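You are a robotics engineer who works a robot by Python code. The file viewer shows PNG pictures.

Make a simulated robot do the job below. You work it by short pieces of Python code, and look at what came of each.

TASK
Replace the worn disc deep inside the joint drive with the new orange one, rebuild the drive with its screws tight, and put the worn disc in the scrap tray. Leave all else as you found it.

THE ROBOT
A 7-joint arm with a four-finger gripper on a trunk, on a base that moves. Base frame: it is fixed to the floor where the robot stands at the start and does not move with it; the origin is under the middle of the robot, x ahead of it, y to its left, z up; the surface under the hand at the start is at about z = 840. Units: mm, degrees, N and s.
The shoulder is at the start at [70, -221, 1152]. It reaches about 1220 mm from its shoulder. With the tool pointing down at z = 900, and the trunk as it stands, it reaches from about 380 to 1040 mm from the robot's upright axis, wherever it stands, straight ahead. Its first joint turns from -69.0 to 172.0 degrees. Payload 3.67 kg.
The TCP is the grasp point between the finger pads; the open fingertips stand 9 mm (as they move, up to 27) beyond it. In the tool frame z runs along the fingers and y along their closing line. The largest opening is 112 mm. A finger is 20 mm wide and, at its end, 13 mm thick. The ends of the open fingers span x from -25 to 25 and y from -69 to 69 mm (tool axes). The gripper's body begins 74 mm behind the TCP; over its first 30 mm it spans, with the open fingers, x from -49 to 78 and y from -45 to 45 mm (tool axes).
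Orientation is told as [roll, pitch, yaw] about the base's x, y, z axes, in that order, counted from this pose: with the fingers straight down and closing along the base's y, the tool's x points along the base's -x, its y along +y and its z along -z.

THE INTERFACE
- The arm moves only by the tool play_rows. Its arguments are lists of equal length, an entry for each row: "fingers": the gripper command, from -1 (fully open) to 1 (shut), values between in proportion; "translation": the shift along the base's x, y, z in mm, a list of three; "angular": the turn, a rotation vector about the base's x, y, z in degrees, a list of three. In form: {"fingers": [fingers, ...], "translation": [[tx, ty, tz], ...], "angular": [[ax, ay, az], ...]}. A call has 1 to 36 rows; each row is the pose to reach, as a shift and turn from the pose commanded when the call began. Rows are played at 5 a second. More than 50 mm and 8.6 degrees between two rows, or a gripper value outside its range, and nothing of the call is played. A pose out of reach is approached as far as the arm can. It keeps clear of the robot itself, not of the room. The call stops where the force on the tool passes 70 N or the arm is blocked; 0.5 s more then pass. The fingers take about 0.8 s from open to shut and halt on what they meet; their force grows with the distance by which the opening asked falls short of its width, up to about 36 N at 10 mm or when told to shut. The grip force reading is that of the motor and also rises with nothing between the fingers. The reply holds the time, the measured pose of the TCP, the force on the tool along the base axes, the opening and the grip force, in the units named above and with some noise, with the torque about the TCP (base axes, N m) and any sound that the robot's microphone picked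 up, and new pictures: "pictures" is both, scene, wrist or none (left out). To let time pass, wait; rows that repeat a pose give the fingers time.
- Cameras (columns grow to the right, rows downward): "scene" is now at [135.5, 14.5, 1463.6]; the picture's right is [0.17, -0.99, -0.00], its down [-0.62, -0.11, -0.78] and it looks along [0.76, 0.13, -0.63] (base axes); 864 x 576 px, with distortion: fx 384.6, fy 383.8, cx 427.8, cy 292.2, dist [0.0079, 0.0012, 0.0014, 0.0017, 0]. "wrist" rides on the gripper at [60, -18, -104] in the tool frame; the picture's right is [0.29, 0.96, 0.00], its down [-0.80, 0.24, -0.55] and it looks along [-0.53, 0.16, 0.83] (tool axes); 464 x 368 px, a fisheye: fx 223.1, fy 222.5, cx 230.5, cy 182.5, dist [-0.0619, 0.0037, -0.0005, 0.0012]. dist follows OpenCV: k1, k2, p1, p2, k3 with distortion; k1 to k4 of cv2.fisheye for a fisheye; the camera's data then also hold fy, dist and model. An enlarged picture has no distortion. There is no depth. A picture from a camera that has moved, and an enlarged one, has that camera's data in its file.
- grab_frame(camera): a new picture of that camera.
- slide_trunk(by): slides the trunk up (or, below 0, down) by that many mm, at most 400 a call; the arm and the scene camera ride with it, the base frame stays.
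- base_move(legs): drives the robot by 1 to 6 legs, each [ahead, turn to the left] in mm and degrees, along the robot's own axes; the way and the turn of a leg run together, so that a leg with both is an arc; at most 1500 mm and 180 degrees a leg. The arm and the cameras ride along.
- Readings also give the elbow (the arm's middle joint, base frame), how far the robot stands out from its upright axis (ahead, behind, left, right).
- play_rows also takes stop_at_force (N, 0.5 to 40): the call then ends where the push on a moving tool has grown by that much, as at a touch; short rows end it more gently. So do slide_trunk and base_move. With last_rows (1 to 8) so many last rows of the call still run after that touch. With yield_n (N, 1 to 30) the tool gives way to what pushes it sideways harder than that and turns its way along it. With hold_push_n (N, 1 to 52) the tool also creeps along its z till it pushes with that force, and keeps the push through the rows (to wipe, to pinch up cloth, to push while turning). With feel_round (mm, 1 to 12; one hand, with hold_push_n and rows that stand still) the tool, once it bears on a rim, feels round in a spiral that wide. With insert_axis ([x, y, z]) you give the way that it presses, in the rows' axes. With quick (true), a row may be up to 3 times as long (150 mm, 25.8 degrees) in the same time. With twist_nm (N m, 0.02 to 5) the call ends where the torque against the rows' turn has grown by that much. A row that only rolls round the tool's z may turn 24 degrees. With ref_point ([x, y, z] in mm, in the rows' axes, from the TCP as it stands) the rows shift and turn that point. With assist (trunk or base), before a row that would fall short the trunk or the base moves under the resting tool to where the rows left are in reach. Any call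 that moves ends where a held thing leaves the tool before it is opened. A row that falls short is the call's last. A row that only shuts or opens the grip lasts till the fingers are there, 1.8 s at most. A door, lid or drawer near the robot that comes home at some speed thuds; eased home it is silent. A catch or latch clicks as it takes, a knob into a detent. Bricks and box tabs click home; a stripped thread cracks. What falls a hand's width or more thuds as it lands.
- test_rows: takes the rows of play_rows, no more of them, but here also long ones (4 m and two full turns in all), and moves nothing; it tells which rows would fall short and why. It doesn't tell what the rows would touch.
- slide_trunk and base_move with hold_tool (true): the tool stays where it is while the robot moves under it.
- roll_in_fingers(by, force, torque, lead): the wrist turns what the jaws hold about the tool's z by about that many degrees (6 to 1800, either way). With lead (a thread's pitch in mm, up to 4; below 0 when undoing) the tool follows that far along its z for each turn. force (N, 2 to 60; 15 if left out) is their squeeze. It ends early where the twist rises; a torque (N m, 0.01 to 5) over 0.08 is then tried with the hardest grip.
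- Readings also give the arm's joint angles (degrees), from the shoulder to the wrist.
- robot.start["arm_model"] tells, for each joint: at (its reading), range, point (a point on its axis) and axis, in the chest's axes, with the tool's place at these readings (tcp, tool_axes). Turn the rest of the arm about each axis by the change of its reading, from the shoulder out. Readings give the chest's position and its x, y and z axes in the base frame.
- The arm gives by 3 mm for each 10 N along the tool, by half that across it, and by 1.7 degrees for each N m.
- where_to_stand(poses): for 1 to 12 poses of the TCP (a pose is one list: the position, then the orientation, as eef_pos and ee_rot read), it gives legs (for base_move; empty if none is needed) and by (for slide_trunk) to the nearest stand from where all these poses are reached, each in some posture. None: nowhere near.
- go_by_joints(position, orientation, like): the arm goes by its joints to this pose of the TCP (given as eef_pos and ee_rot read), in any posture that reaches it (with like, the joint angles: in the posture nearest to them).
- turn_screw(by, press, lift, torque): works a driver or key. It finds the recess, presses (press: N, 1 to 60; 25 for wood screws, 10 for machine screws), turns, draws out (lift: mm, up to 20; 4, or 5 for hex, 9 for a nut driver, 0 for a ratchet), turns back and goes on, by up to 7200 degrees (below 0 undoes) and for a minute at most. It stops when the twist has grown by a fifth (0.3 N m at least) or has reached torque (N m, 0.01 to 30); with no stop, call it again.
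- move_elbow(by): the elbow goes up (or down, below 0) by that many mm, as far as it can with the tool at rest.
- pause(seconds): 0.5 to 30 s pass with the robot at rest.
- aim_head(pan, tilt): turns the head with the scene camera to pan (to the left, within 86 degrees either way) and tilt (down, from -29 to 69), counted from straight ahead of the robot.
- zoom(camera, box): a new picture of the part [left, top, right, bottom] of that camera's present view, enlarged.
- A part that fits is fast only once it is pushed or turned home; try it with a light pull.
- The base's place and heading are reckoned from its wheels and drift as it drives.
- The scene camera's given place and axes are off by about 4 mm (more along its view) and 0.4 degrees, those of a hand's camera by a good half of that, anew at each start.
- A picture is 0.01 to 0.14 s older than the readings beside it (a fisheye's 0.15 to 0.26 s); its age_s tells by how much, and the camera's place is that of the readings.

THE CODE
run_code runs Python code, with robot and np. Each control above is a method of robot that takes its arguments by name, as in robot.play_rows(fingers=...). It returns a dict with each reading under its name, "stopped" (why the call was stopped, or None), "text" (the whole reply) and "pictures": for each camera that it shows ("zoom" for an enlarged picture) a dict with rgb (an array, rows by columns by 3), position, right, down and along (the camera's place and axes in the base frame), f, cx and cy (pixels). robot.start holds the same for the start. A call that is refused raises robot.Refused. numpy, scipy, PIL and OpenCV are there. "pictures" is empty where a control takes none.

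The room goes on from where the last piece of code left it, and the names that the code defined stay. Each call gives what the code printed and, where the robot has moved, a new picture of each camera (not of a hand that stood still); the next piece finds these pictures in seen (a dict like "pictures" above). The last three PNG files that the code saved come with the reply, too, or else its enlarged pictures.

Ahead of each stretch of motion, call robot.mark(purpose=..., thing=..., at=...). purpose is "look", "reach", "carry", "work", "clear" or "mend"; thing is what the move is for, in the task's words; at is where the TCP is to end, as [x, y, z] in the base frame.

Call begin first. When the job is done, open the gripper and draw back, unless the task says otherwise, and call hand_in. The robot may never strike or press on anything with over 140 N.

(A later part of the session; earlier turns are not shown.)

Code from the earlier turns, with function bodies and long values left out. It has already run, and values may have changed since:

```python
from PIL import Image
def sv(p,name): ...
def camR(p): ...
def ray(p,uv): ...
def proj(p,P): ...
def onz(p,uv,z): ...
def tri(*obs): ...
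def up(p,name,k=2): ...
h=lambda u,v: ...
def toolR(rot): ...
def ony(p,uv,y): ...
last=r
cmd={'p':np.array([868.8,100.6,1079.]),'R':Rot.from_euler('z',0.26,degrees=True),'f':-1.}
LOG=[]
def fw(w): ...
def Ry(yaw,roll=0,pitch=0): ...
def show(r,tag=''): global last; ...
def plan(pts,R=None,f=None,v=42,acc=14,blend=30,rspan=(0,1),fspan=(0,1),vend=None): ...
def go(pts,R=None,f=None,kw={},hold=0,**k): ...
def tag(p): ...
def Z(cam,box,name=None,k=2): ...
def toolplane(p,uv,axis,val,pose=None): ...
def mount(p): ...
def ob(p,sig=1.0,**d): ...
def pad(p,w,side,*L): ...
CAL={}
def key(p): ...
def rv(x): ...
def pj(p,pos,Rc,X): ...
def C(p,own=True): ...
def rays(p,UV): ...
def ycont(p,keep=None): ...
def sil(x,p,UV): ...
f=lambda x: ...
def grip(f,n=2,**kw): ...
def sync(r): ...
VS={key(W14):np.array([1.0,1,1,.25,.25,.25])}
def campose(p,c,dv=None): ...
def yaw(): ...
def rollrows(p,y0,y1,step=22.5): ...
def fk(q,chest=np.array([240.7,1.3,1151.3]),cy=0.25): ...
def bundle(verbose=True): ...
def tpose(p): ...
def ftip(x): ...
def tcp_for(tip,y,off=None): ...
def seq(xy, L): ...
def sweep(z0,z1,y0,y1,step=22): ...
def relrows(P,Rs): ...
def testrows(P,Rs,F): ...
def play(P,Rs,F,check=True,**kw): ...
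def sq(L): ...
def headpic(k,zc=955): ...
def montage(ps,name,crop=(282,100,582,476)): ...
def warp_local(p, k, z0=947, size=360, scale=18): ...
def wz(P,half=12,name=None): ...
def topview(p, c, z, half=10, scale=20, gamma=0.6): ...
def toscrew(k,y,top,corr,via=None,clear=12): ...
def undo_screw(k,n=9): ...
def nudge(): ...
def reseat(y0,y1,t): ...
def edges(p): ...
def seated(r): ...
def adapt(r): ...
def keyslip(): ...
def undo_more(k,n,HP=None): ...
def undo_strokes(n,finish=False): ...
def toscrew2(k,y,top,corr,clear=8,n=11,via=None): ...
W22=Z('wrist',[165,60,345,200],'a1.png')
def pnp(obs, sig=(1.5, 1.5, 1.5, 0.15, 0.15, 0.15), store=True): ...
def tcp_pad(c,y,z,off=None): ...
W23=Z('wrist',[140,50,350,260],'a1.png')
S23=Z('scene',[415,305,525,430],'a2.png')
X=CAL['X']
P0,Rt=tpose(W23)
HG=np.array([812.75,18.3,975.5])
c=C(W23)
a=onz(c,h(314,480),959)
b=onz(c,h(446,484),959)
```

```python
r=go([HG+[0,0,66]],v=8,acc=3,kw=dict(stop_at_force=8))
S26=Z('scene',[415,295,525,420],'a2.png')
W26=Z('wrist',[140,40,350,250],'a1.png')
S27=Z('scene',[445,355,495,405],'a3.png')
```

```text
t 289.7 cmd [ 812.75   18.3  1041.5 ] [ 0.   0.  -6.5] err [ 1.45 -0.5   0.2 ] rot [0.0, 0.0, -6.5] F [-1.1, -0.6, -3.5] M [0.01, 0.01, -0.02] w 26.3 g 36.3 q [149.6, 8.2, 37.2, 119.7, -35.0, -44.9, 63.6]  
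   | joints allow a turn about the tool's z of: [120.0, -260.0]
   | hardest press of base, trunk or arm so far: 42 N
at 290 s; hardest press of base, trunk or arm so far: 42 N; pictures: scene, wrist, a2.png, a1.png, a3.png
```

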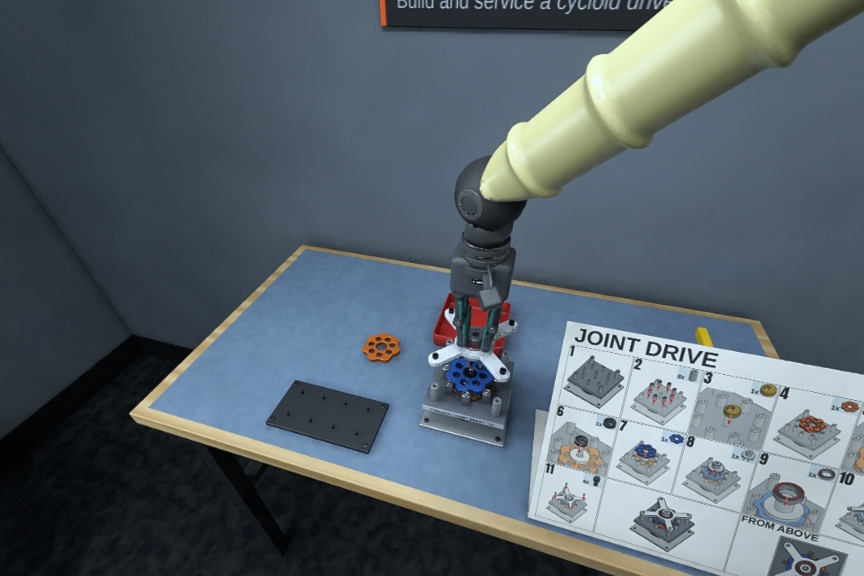

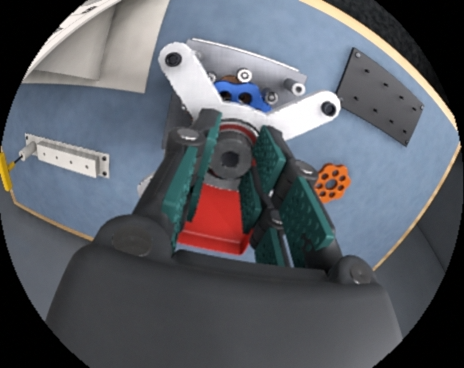

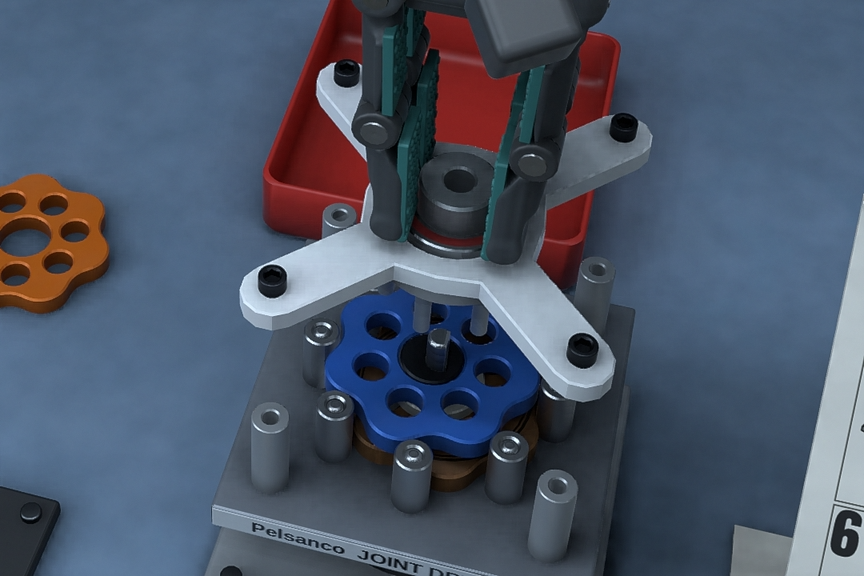

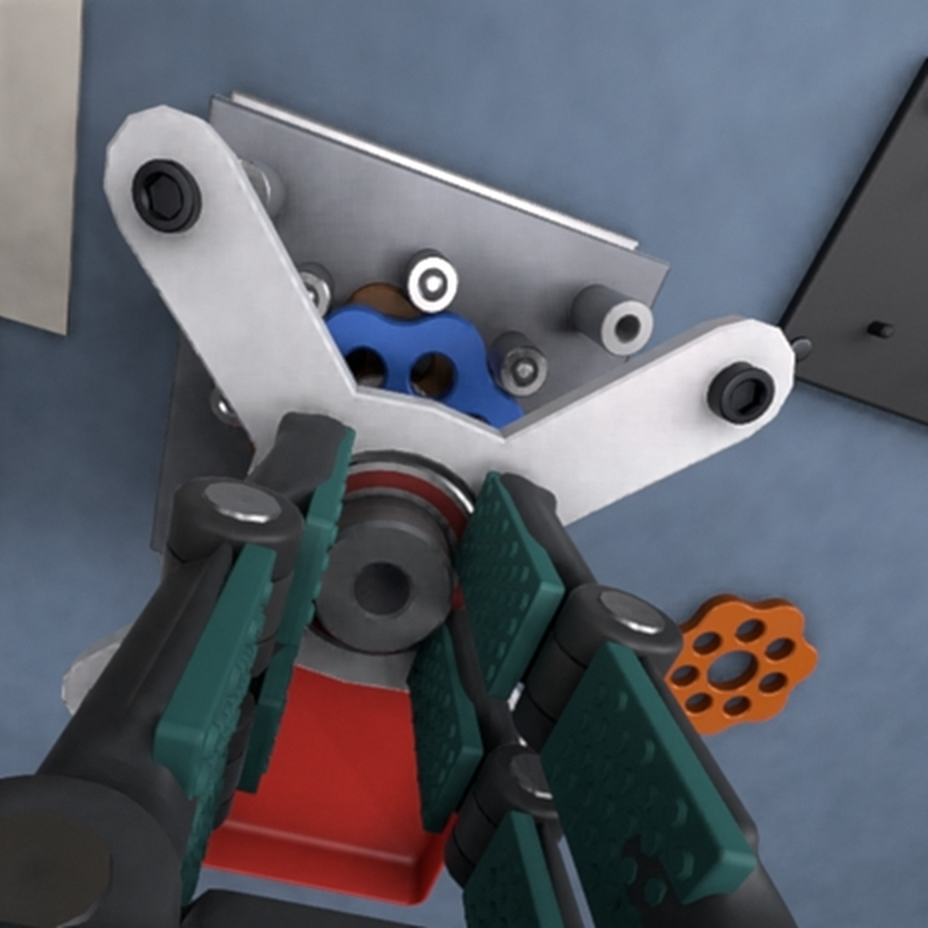

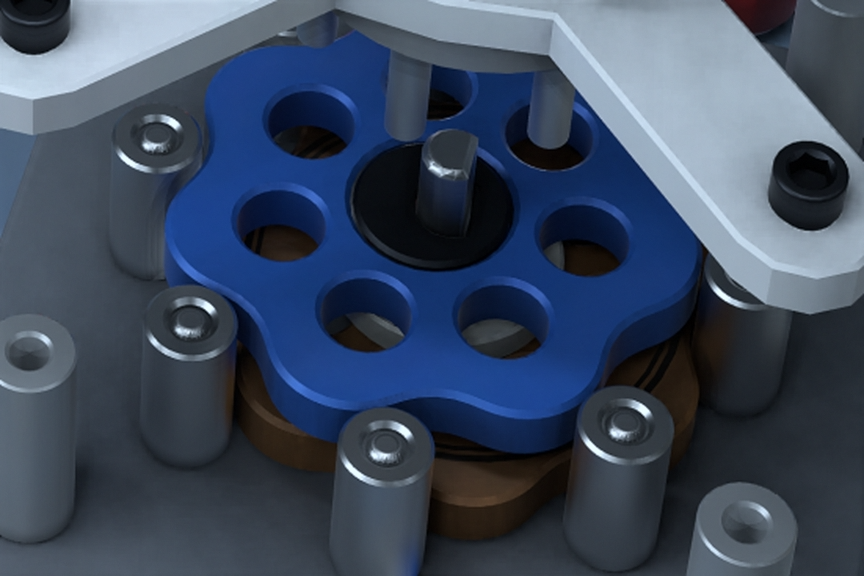

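```python
HP_XY=np.array([888.,400.])
r=go([[*HP_XY,1041.5],[*HP_XY,930]],v=36,acc=9,blend=70)
S28=Z('scene',[230,300,330,390],'a2.png')
r=go([[*HP_XY,908]],v=2,acc=2,kw=dict(stop_at_force=4))
S29=Z('scene',[230,300,330,390],'a3.png')
W29=Z('wrist',[140,40,350,250],'a1.png')
```

```text
t 293.7 cmd [888. 400. 930.] [ 0.   0.  -6.5] err [ 0.3  0.2 -0.8] rot [0.0, 0.0, -6.5] F [0.7, -1.7, -3.2] M [0.02, 0.02, -0.03] w 26.3 g 35.5 q [117.4, -19.8, 56.9, 73.3, -48.1, -62.3, 81.1]  
   | joints allow a turn about the tool's z of: [30.0, -260.0]
   | hardest press of base, trunk or arm so far: 42 N
 t 296.6 cmd [889.  400.7 913.6] [ 0.   0.  -6.5] err [0. 0. 0.] rot [0.0, 0.0, -6.5] F [-1.4, -0.3, -2.9] M [0.0, 0.06, -0.02] w 26.3 g 35.4 q [116.7, -20.4, 55.9, 73.0, -48.1, -61.2, 81.0] STOP: stopped in row 11: the force on the tool changed by as much as was asked; the commanded pose now lies on the row's line, as far along as the tool got
   | joints allow a turn about the tool's z of: [30.0, -260.0]
   | hardest press of base, trunk or arm so far: 42 N
   | stopped in row 11: the force on the tool changed by as much as was asked; the commanded pose now lies on the row's line, as far along as the tool got
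at 297 s; hardest press of base, trunk or arm so far: 42 N; pictures: scene, wrist, a2.png, a3.png, a1.png
```

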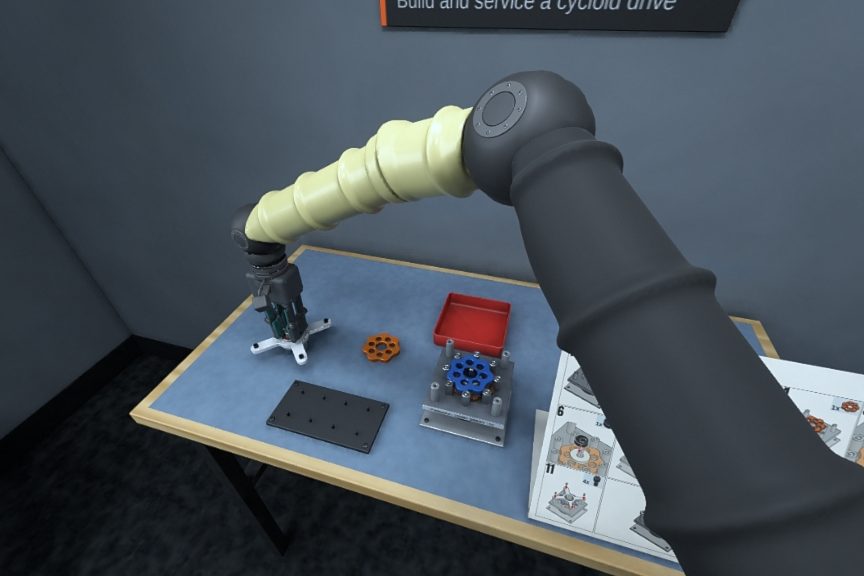

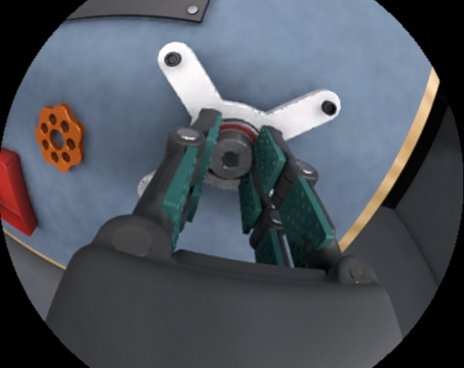

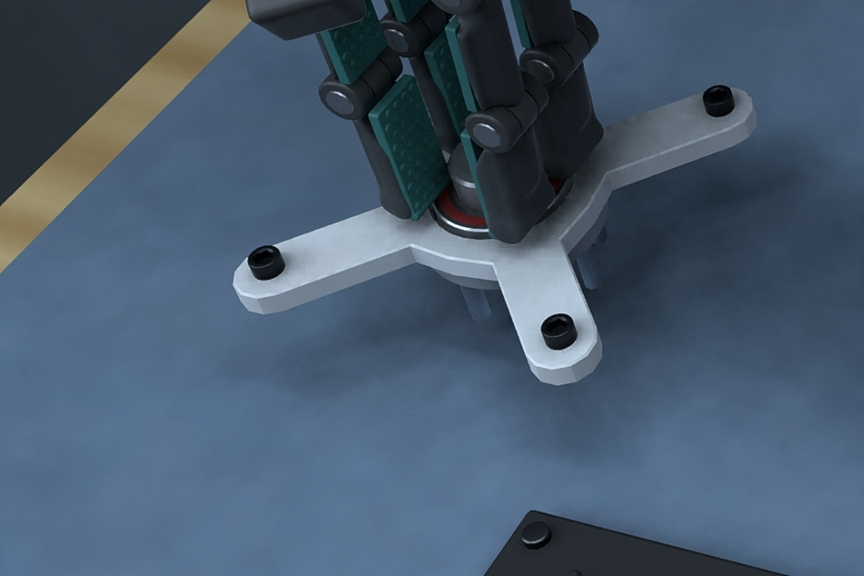

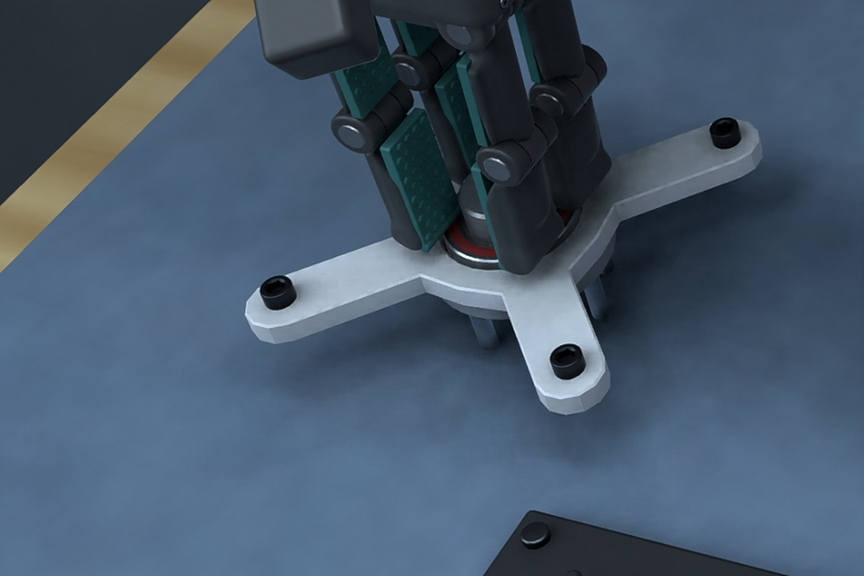

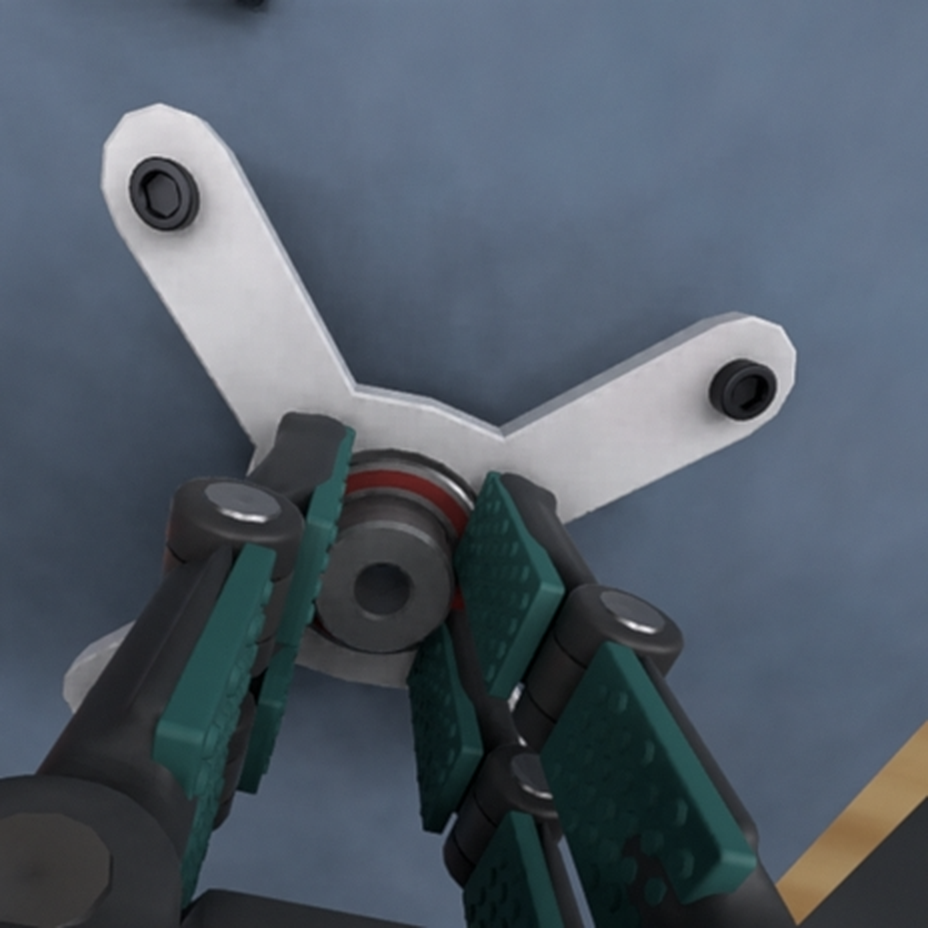

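```python
cmd['p']=np.array([888.,400.,913.6]);cmd['R']=Ry(-6.5)
import re
def play(P,Rs,F,check=True,**kw):
    tr,an=relrows(P,Rs)
    if check:
        t=testrows(P,Rs,F)
        if 'every row is in reach' not in t: raise RuntimeError(t)
    p0=cmd['p'].copy();Rp=cmd['R']
    r=robot.play_rows(fingers=[float(f) for f in F],translation=tr,angular=an,**kw)
    cmd['p']=np.array(P[-1],float);cmd['R']=Rs[-1];cmd['f']=F[-1]
    if r['stopped']:
        m=re.search(r'row (\d+)',r['stopped'])
        if m and "row's line" in r['stopped']:
            i=int(m.group(1))-1;a=p0 if i==0 else P[i-1];b=P[i];d=b-a
            if np.linalg.norm(d)>1e-6:
                d=d/np.linalg.norm(d);cmd['p']=a+d*((np.array(r['eef_pos'])-a)@d)
            else: cmd['p']=np.array(b,float)
            cmd['R']=Rs[i];cmd['f']=F[i]
        else: sync(r)
    show(r); return r
S30=Z('scene',[425,335,520,415],'a1.png')
S31=Z('scene',[440,350,502,398],'a2.png')
HUB=np.array([814.85,19.2])
Image.fromarray(topview(C(S31),HUB,922,half=55,scale=9,gamma=0.7)).save('a3.png')
```

```text
at 297 s; hardest press of base, trunk or arm so far: 42 N; pictures: a1.png, a2.png, a3.png
```

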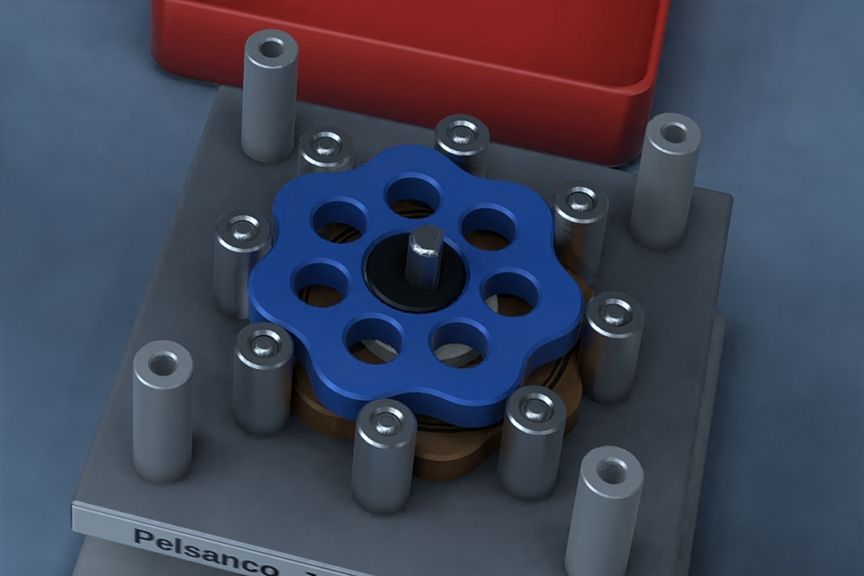

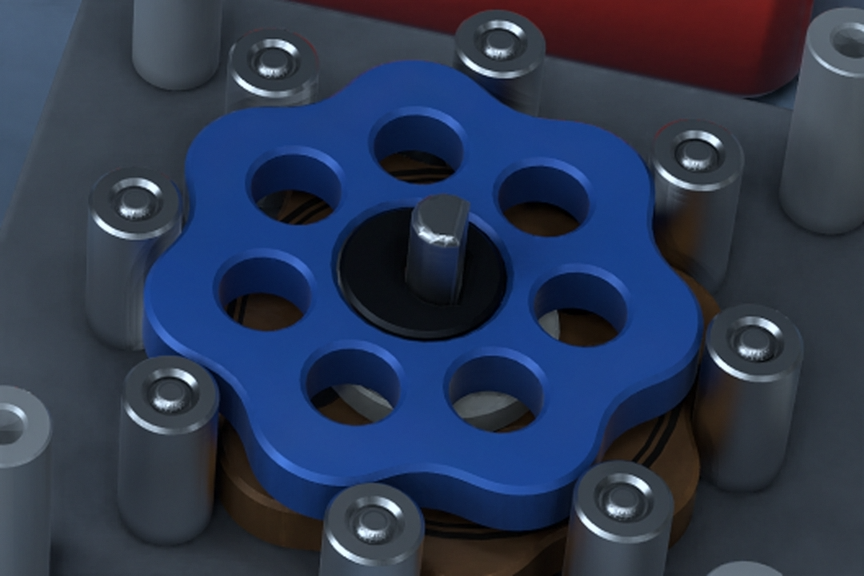

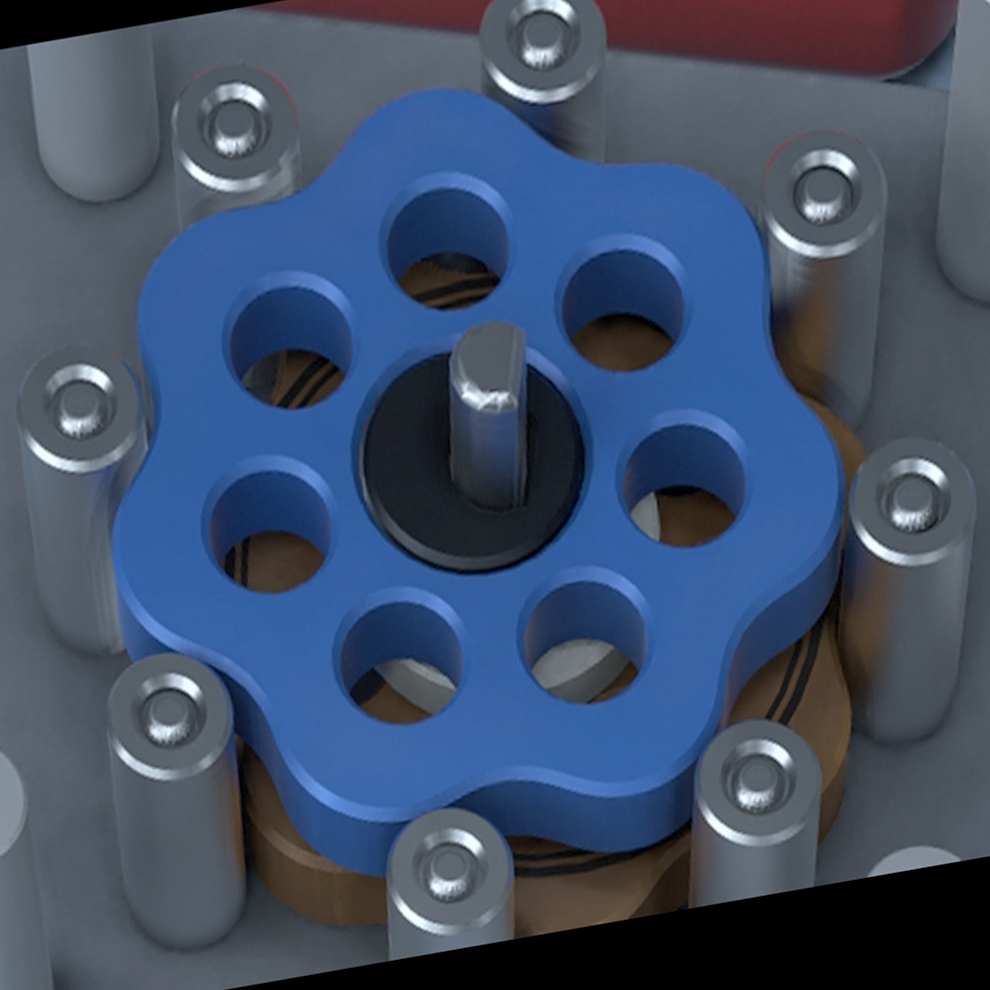

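```python
DY=-6.35;HUB=np.array([814.82,19.2])
def D(x,y): return HUB+rv([0,0,DY])[:2,:2]@[x,y]
PADC=np.array([-1.2,0.4,0])
robot.mark(purpose='clear',thing='hub with bearing and cross',at=[888,400,975])
r=play([cmd['p']-[0,0,0.8]]*3,[cmd['R']]*3,[1,fw(40),fw(40)])
HUBPUT=cmd['p'].copy()
W30=Z('wrist',[140,40,350,250],'a3.png')
RF=tcp_pad(D(46,0),DY,938.5,off=PADC+[21.7,0,0]);print(RF)
robot.mark(purpose='reach',thing='far roller',at=[float(v) for v in RF])
r=go([[888,400,1000],[RF[0],RF[1],1010],[RF[0],RF[1],972]],R=Ry(DY),f=fw(24),blend=[45,30],fspan=(0.15,0.9))
W31=Z('wrist',[150,20,330,200],'a1.png')
S32=Z('scene',[425,315,525,415],'a2.png')
```

```text
t 297.4 cmd [888.  400.  912.8] [ 0.   0.  -6.5] err [2.  0.1 1.3] rot [0.0, 0.0, -6.5] F [-0.4, -0.8, -0.1] M [0.01, -0.02, -0.01] w 40.4 g 0.0 q [115.6, -19.8, 57.1, 73.1, -50.2, -62.1, 82.0]  
   | mean force: [0.43, 0.07, -0.4]
   | joints allow a turn about the tool's z of: [40.0, -260.0]
   | hardest press of base, trunk or arm so far: 42 N
[880.87  11.45 938.5 ]
 t 301.0 cmd [880.87  11.45 972.  ] [ 0.    0.   -6.35] err [ 0.53 -1.55  1.2 ] rot [-0.1, 0.1, -6.5] F [-0.6, 0.4, -1.0] M [0.01, -0.01, -0.01] w 24.0 g 0.0 q [129.9, 18.5, 47.8, 112.6, -59.0, -55.3, 76.4]  
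   | joints allow a turn about the tool's z of: [140.0, -260.0]
   | hardest press of base, trunk or arm so far: 42 N
at 301 s; hardest press of base, trunk or arm so far: 42 N; pictures: scene, wrist, a3.png, a1.png, a2.png
```

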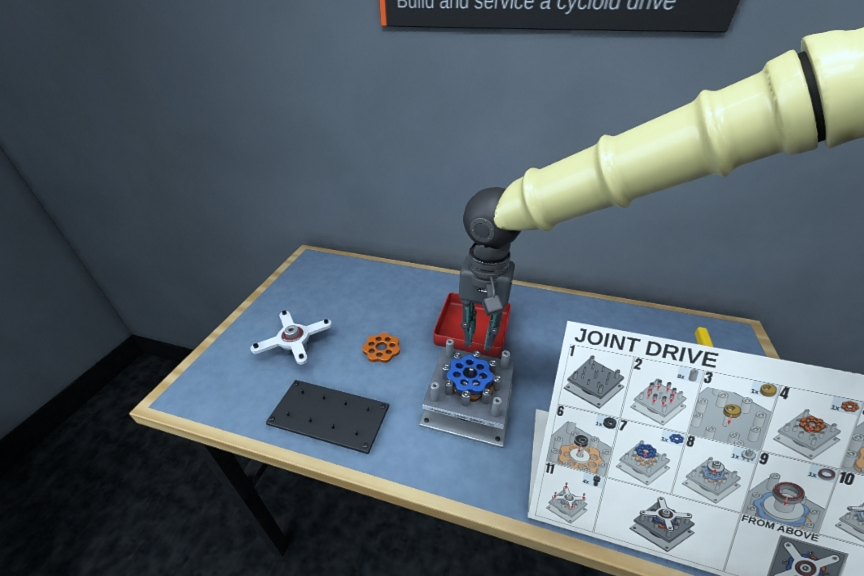

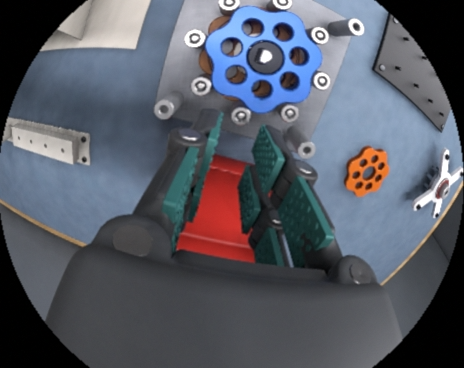

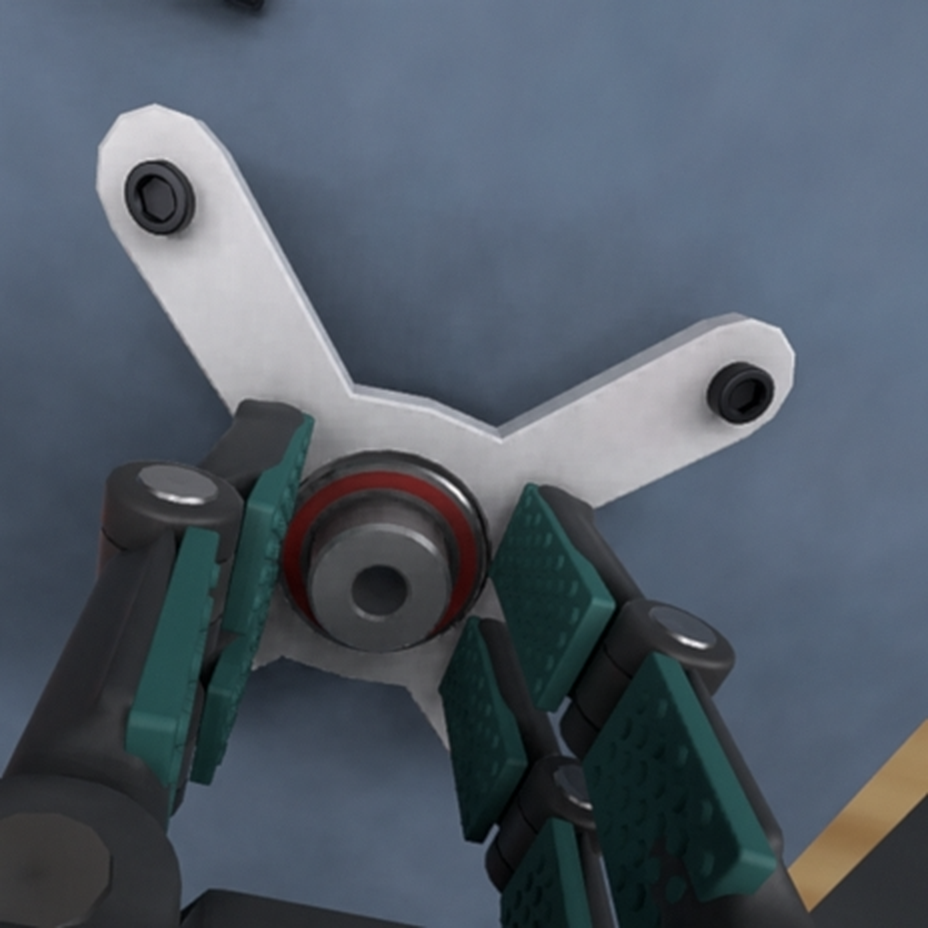

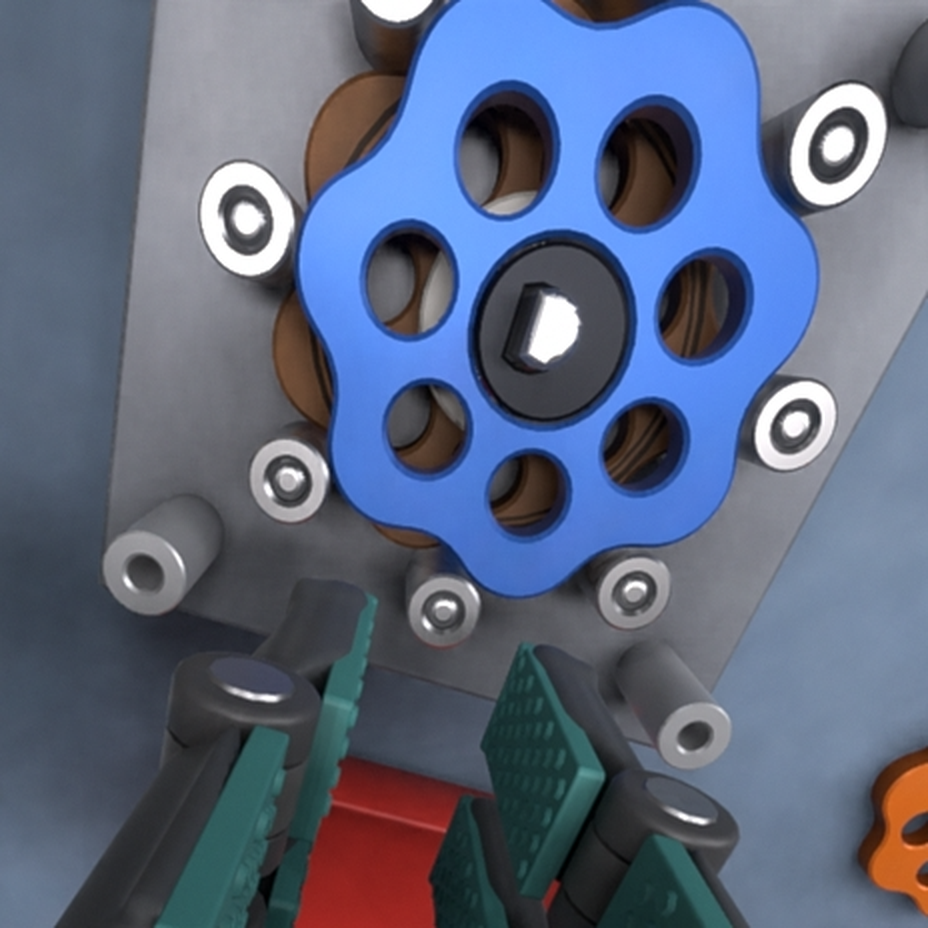

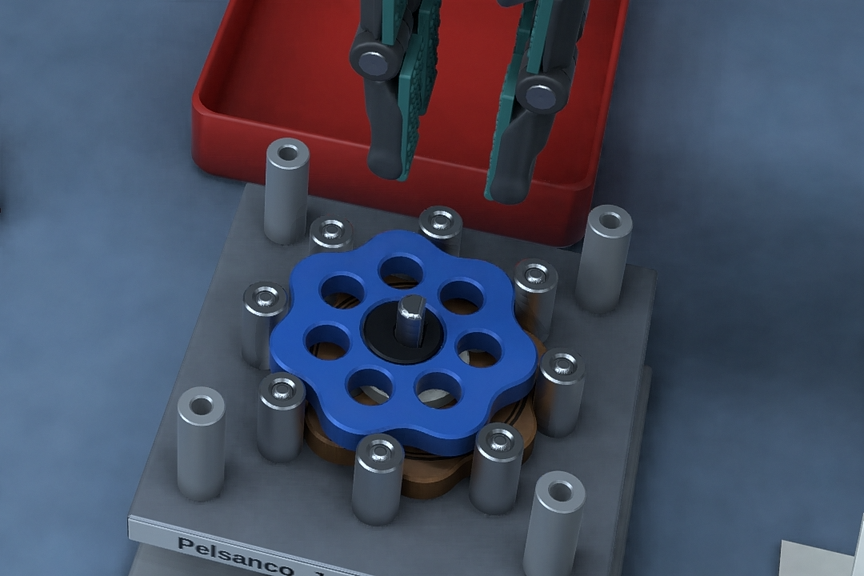

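```python
print(last['elbow'])
ob(W31,rR=(246,218),rFR=(289,479),rF=(443,610),rFL=(634,592),rL=(795,425),rNL=(836,146),oFR=(144,572),oFL=(694,735),
   b0=(528,493),b1=(645,445),b2=(705,304),b3=(647,162),b4=(506,149),b5=(410,279),b6=(427,428))
ob(S32,rR=(563,364),rFR=(535,273),rF=(440,220),rFL=(331,230),rL=(264,297),rNL=(281,389),rN=(380,450),rNR=(499,440),oFR=(609,220),oFL=(287,153),oNL=(201,405),oNR=(561,491),
   b0=(402,270),b1=(341,289),b2=(326,342),b3=(369,387),b4=(438,389),b5=(479,348),b6=(462,296),plNL=(128,516))
ob(W26,oNL=(627,326),rNL=(524,371),rN=(432,284))
pad(W31,24,1,(1,(522,645)),(2,(482,742)),(-2,(460,797)),(-1,(430,880)))
VS[key(W31)]=np.array([1,1,1,.12,.12,.12]);VS[key(W26)]=np.array([1,1,1,.12,.12,.12])
bundle();X=CAL['X']
def Dinv(p): return np.r_[rv([0,0,-DY])[:2,:2]@(np.array(p[:2])-HUB),p[2:]]
for k in sorted(X):
    if k[0] in 'ro' or k[:2] in ('b0','b1','b2','b3','b4','b5','b6'):print(k,X[k],Dinv(X[k]))
Image.fromarray(topview(C(W31),HUB,X['b0'][2],half=55,scale=9,gamma=0.8)).save('a3.png')
P0,Rt=tpose(W31);print('rF in tool',Rt.T@(X['rF']-P0))
```

```text
[711.4, -356.3, 1451.3]
rms 0.5627587934629993 1.2890653511579209
w [-0.28 -1.13 -0.64 -0.1  -0.18  0.2 ]
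s [-2.85 -0.66  1.88 -0.12  0.27 -0.14]
o [-1.66  0.2   0.06]
pad [25.21  5.56  1.32 -1.63  0.35]
tip {24: np.float64(27.958407046450787), 36: np.float64(26.30558315903527), 42: np.float64(26.90525880482274), 60: np.float64(25.01022781314641), 112: np.float64(9.131831560605699)}
[ 629.   97. 1079.] [-0.57  0.21 -0.34  0.04  0.04  0.09]
[ 812.68   18.89 1003.  ] [ 0.2   0.68 -0.13  0.01 -0.2   0.03]
[ 812.75   18.3  1041.5 ] [-0.14  0.16 -0.22  0.    0.   -0.  ]
[ 858.8  -38.6 1082. ] [ 0.34 -0.43  0.86 -0.21 -0.01 -0.15]
[ 861.   -36.8 1068.2] [ 0.5   0.15  0.67 -0.07 -0.06 -0.01]
[ 863.   -39.  1067.5] [-1.07 -0.62 -0.7   0.15 -0.12 -0.02]
[ 868.8  100.6 1079. ] [ 0.48 -0.1  -0.42  0.04  0.    0.08]
[880.87  11.45 972.  ] [-0.28 -0.66  1.02 -0.01  0.02  0.01]
[ 925. -368. 1065.] [-0.43  0.29  0.32  0.06  0.07  0.06]
[ 927.7 -387.6 1009. ] [ 1.33 -0.59 -0.06 -0.02 -0.03  0.01]
[ 929. -385. 1002.] [ 0.2   0.19 -0.25  0.02 -0.03 -0.05]
[ 929.4 -387.   955. ] [-0.21 -0.08 -0.29 -0.    0.02 -0.05]
b0 [838.2   24.28 927.31] [ 22.67   7.64 927.31]
b1 [827.45  41.89 926.95] [ 10.05  23.94 926.95]
b2 [807.03  44.39 925.98] [-10.53  24.17 925.98]
b3 [792.63  29.68 925.76] [-23.21   7.96 925.76]
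b4 [795.09   9.29 926.2 ] [-18.52 -12.04 926.2 ]
b5 [812.43  -1.46 926.32] [ -0.09 -20.8  926.32]
b6 [831.75   5.11 926.38] [ 18.38 -12.13 926.38]
oFL [872.36  65.34 937.17] [ 52.08  52.22 937.17]
oFR [860.76 -38.15 937.63] [ 52.   -51.91 937.63]
oNL [768.59  76.67 937.7 ] [-52.3  52.  937.7]
rF [860.59  14.09 927.61] [ 46.06  -0.01 927.61]
rFL [850.9   48.1  927.25] [ 32.66  32.72 927.25]
rFR [843.51 -16.6  927.93] [ 32.48 -32.4  927.93]
rL [819.89  65.02 927.25] [ -0.03  46.1  927.25]
rN [769.26  24.25 927.04] [-45.84  -0.02 927.04]
rNL [786.27  55.24 927.14] [-32.36  32.66 927.14]
rR [809.77 -26.63 927.09] [  0.05 -46.11 927.09]
rF in tool [20.23  1.08 45.42]
at 301 s; hardest press of base, trunk or arm so far: 42 N; pictures: a3.png
```

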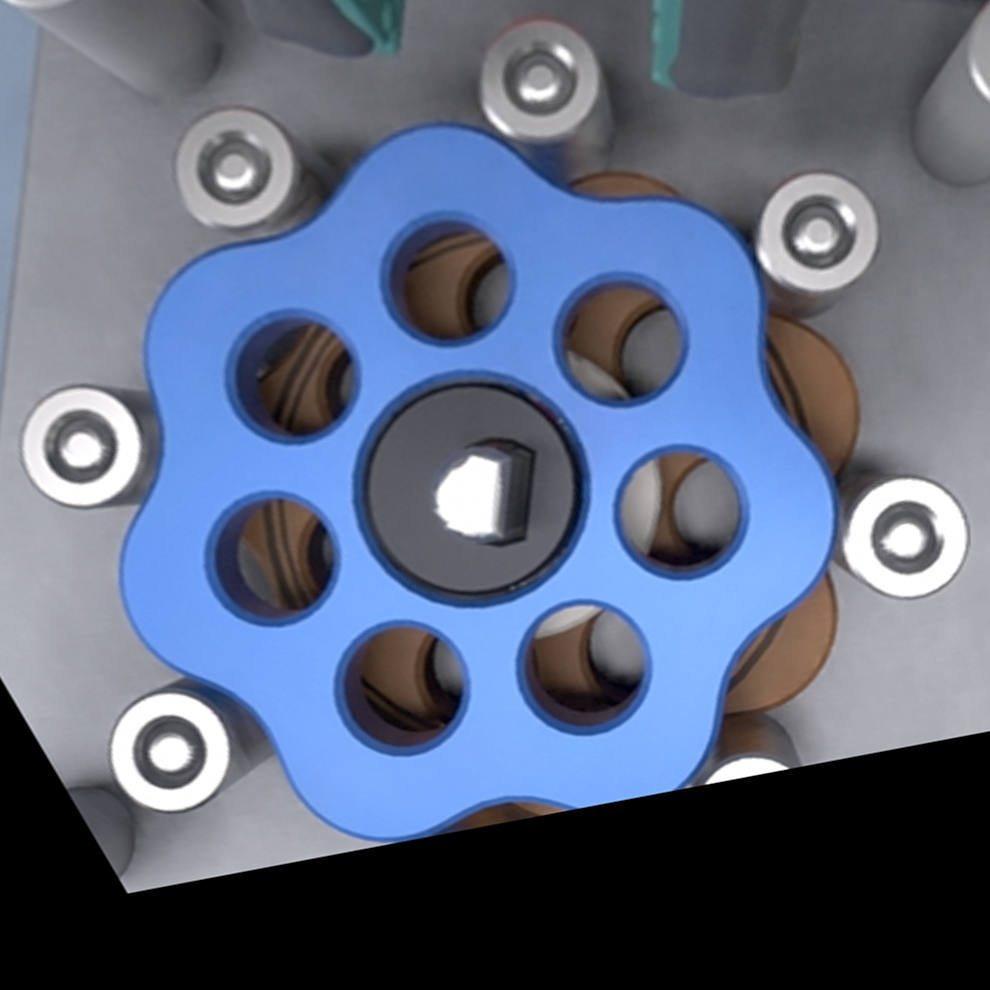

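```python
_show=show
def show(r,tag=''):
    global last
    last=r
    e=np.array(r['eef_pos'])-cmd['p']
    LOG.append((cmd['p'].copy(),cmd['R'].as_euler('xyz',degrees=True),r['eef_pos'],r['ee_rot'],r['contact_force'],r['joint angles']))
    print('t',r['time_s'],'cmd',cmd['p'],cmd['R'].as_euler('xyz',degrees=True),'err',e,'rot',r['ee_rot'],'F',r['contact_force'],'M',r['moment'],'w',r['width'],'g',r['grasp_force'],'q1,6,7',[r['joint angles'][i] for i in (0,5,6)],'elbow',r['elbow'])
    known=('time_s','eef_pos','ee_rot','contact_force:','moment','width','grasp_force','joint angles','elbow','trunk travel','robot x','stands out','chest','head pan','joints allow','hardest press of base, trunk or arm so far: 42 N')
    for l in r['text'].split('\n'):
        if not l.startswith(known): print('   |',l)
RF=np.array([880.95,12.1,938.0])
r=go([RF],f=fw(21),v=9,acc=5,kw=dict(stop_at_force=6))
if not r['stopped']:
    r=grip(fw(7),3)
    W32=Z('wrist',[190,80,290,180],'a1.png')
    S33=Z('scene',[450,330,500,380],'a2.png')
```

```text
t 302.9 cmd [880.95  12.1  938.  ] [ 0.    0.   -6.35] err [-0.35  0.1  -0.7 ] rot [0.0, 0.2, -6.5] F [-0.5, 0.2, -0.6] M [0.01, 0.0, -0.03] w 21.2 g 0.0 q1,6,7 [127.7, -52.5, 77.9] elbow [725.9, -347.5, 1440.6]
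t 303.9 cmd [880.95  12.1  938.  ] [ 0.    0.   -6.35] err [-0.25 -0.4  -0.7 ] rot [0.0, 0.2, -6.5] F [0.2, -1.2, 0.0] M [-0.02, -0.01, 0.04] w 14.1 g 23.8 q1,6,7 [127.7, -52.5, 77.8] elbow [725.9, -347.5, 1440.6]
   | mean force: [-0.21, -0.86, 0.25]
at 304 s; hardest press of base, trunk or arm so far: 42 N; pictures: scene, wrist, a1.png, a2.png
```

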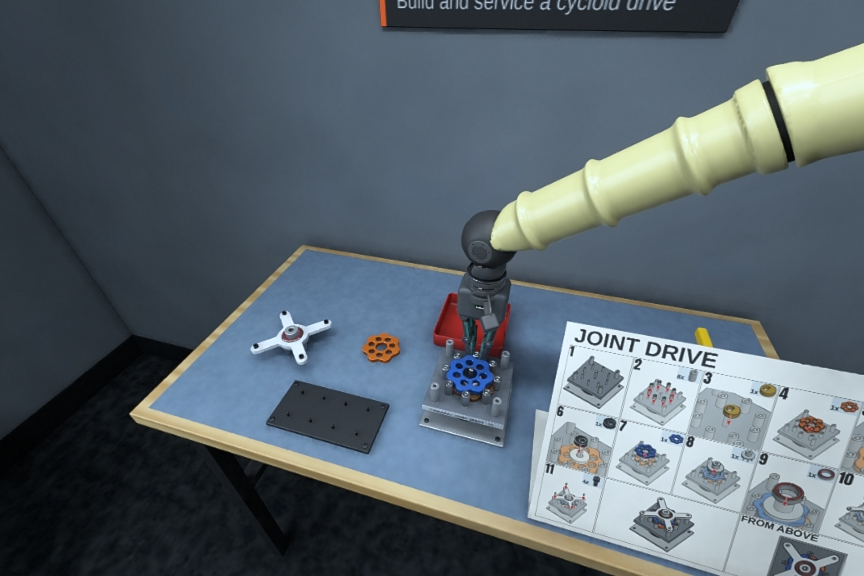

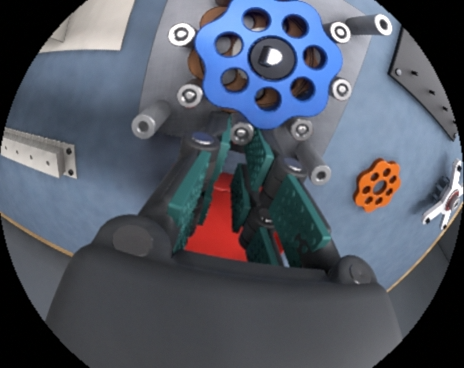

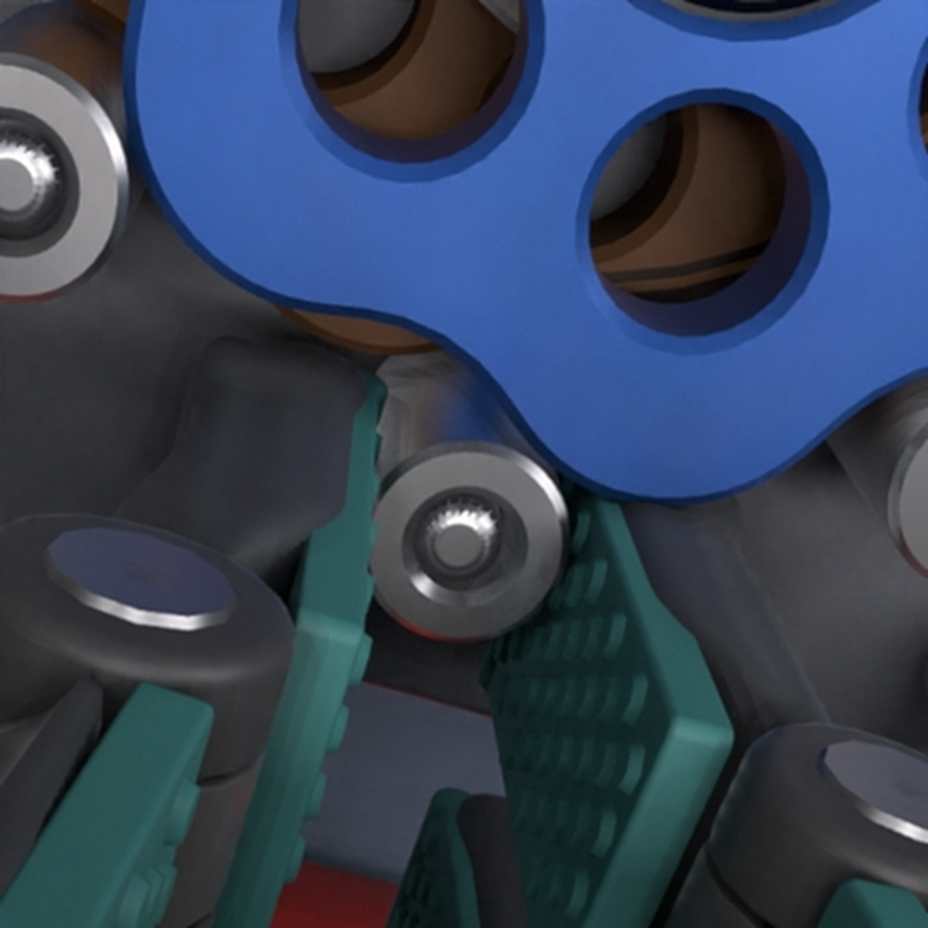

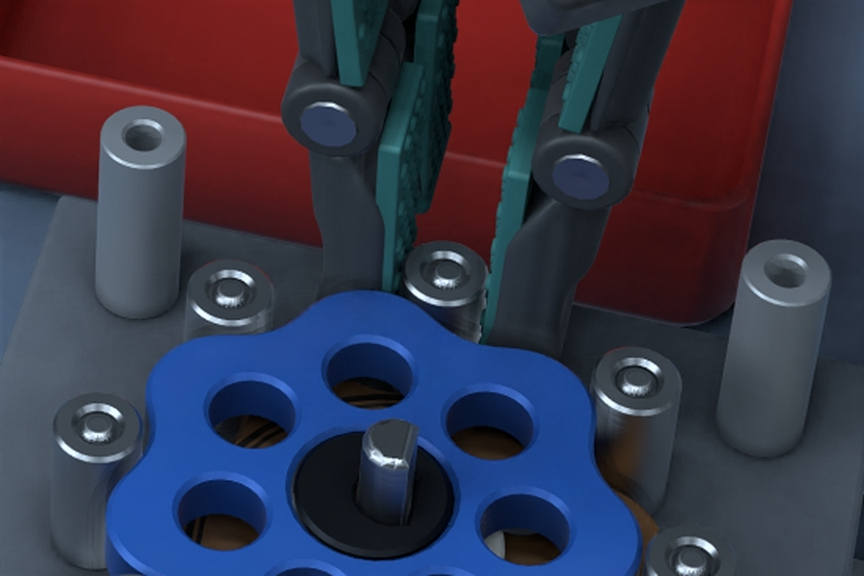

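```python
for k in ('pF4','pF3','pN4','pN3','kFR','kNR'): print(k,X[k])
ROFF=np.array([20.2,0.4,0])
K1=tcp_pad(X['pF4'],DY,901,off=ROFF)
robot.mark(purpose='carry',thing='far roller',at=[float(K1[0]),float(K1[1]),886])
r=go([RF+[0,-0.3,8],RF+[0,-0.3,62],[K1[0],K1[1],1000],K1],v=32,acc=7,blend=[3,25,45])
W33=Z('wrist',[190,60,310,180],'a1.png')
S34=Z('scene',[345,375,405,435],'a2.png')
```

```text
pF4 [759.47 198.99 857.53]
pF3 [764.43 243.65 857.46]
pN4 [709.71 204.41 857.85]
pN3 [715.34 249.74 856.33]
kFR [771.86 173.91 851.03]
kNR [692.38 182.79 850.76]
t 307.5 cmd [779.5  196.36 901.  ] [ 0.    0.   -6.35] err [ 0.6  -0.66  2.2 ] rot [0.0, 0.2, -6.5] F [0.6, -0.2, 0.4] M [-0.01, -0.02, -0.02] w 14.1 g 24.4 q1,6,7 [126.9, -46.0, 94.6] elbow [736.7, -161.3, 1446.0]
at 308 s; hardest press of base, trunk or arm so far: 42 N; pictures: scene, wrist, a1.png, a2.png
```

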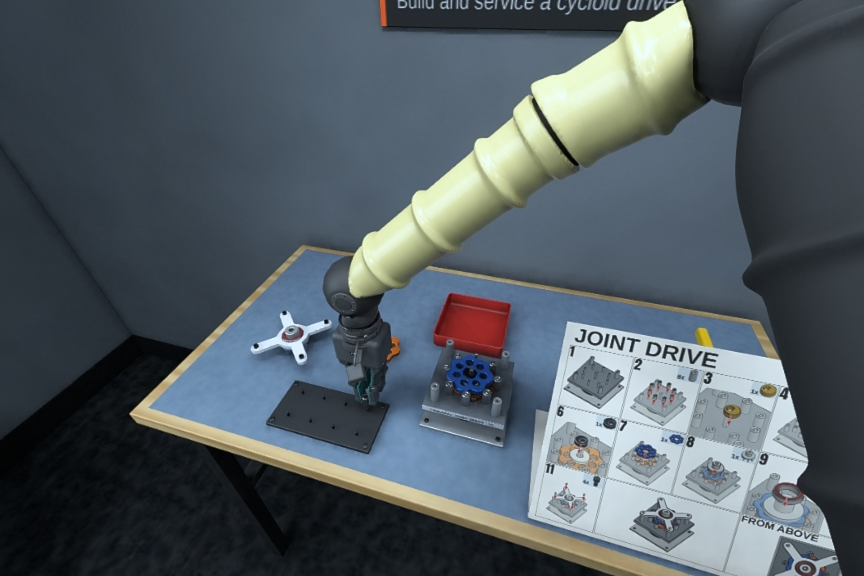

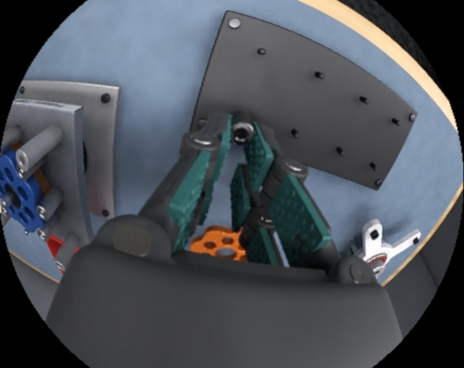

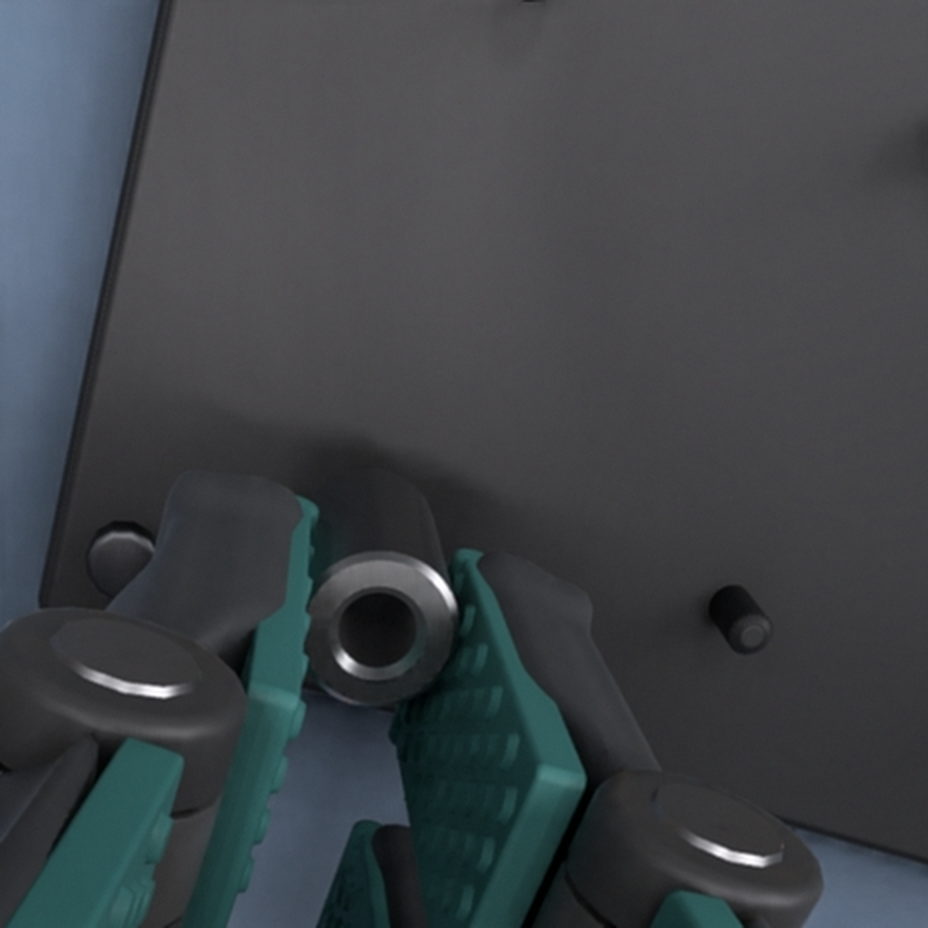

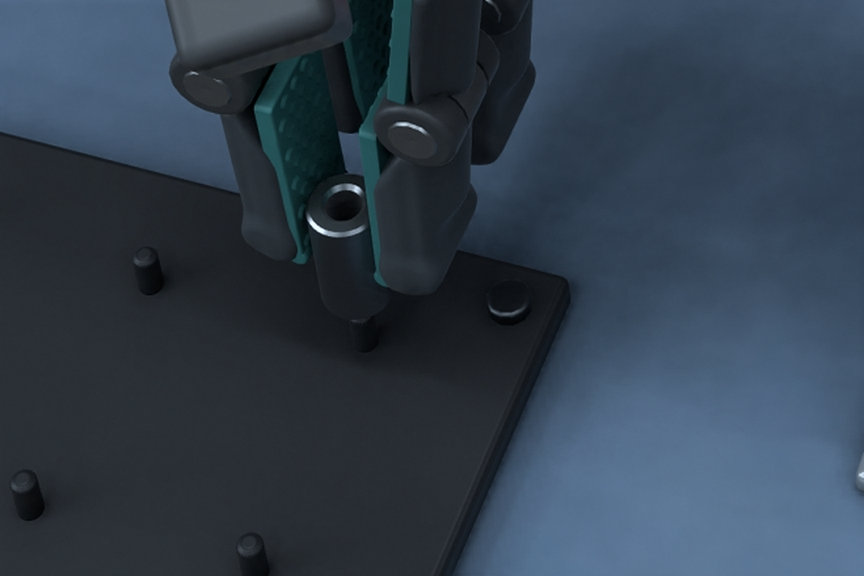

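```python
W34=Z('wrist',[215,10,415,190],'a1.png')
def toolpt(p,uv,z):
    # point on the tool-frame plane z, from a wrist picture (928 scale)
    c=C(p);P0,Rt=tpose(p);o,d=ray(c,h(*uv));o=Rt.T@(o-P0);d=Rt.T@d
    return o+d*(z-o[2])/d[2]
print('roller top in tool',toolpt(W33,(380,628),10.2),toolpt(W32,(468,542),10.2))
```

```text
roller top in tool [20.03 -0.   10.2 ] [19.9   0.06 10.2 ]
at 308 s; hardest press of base, trunk or arm so far: 42 N; pictures: a1.png
```

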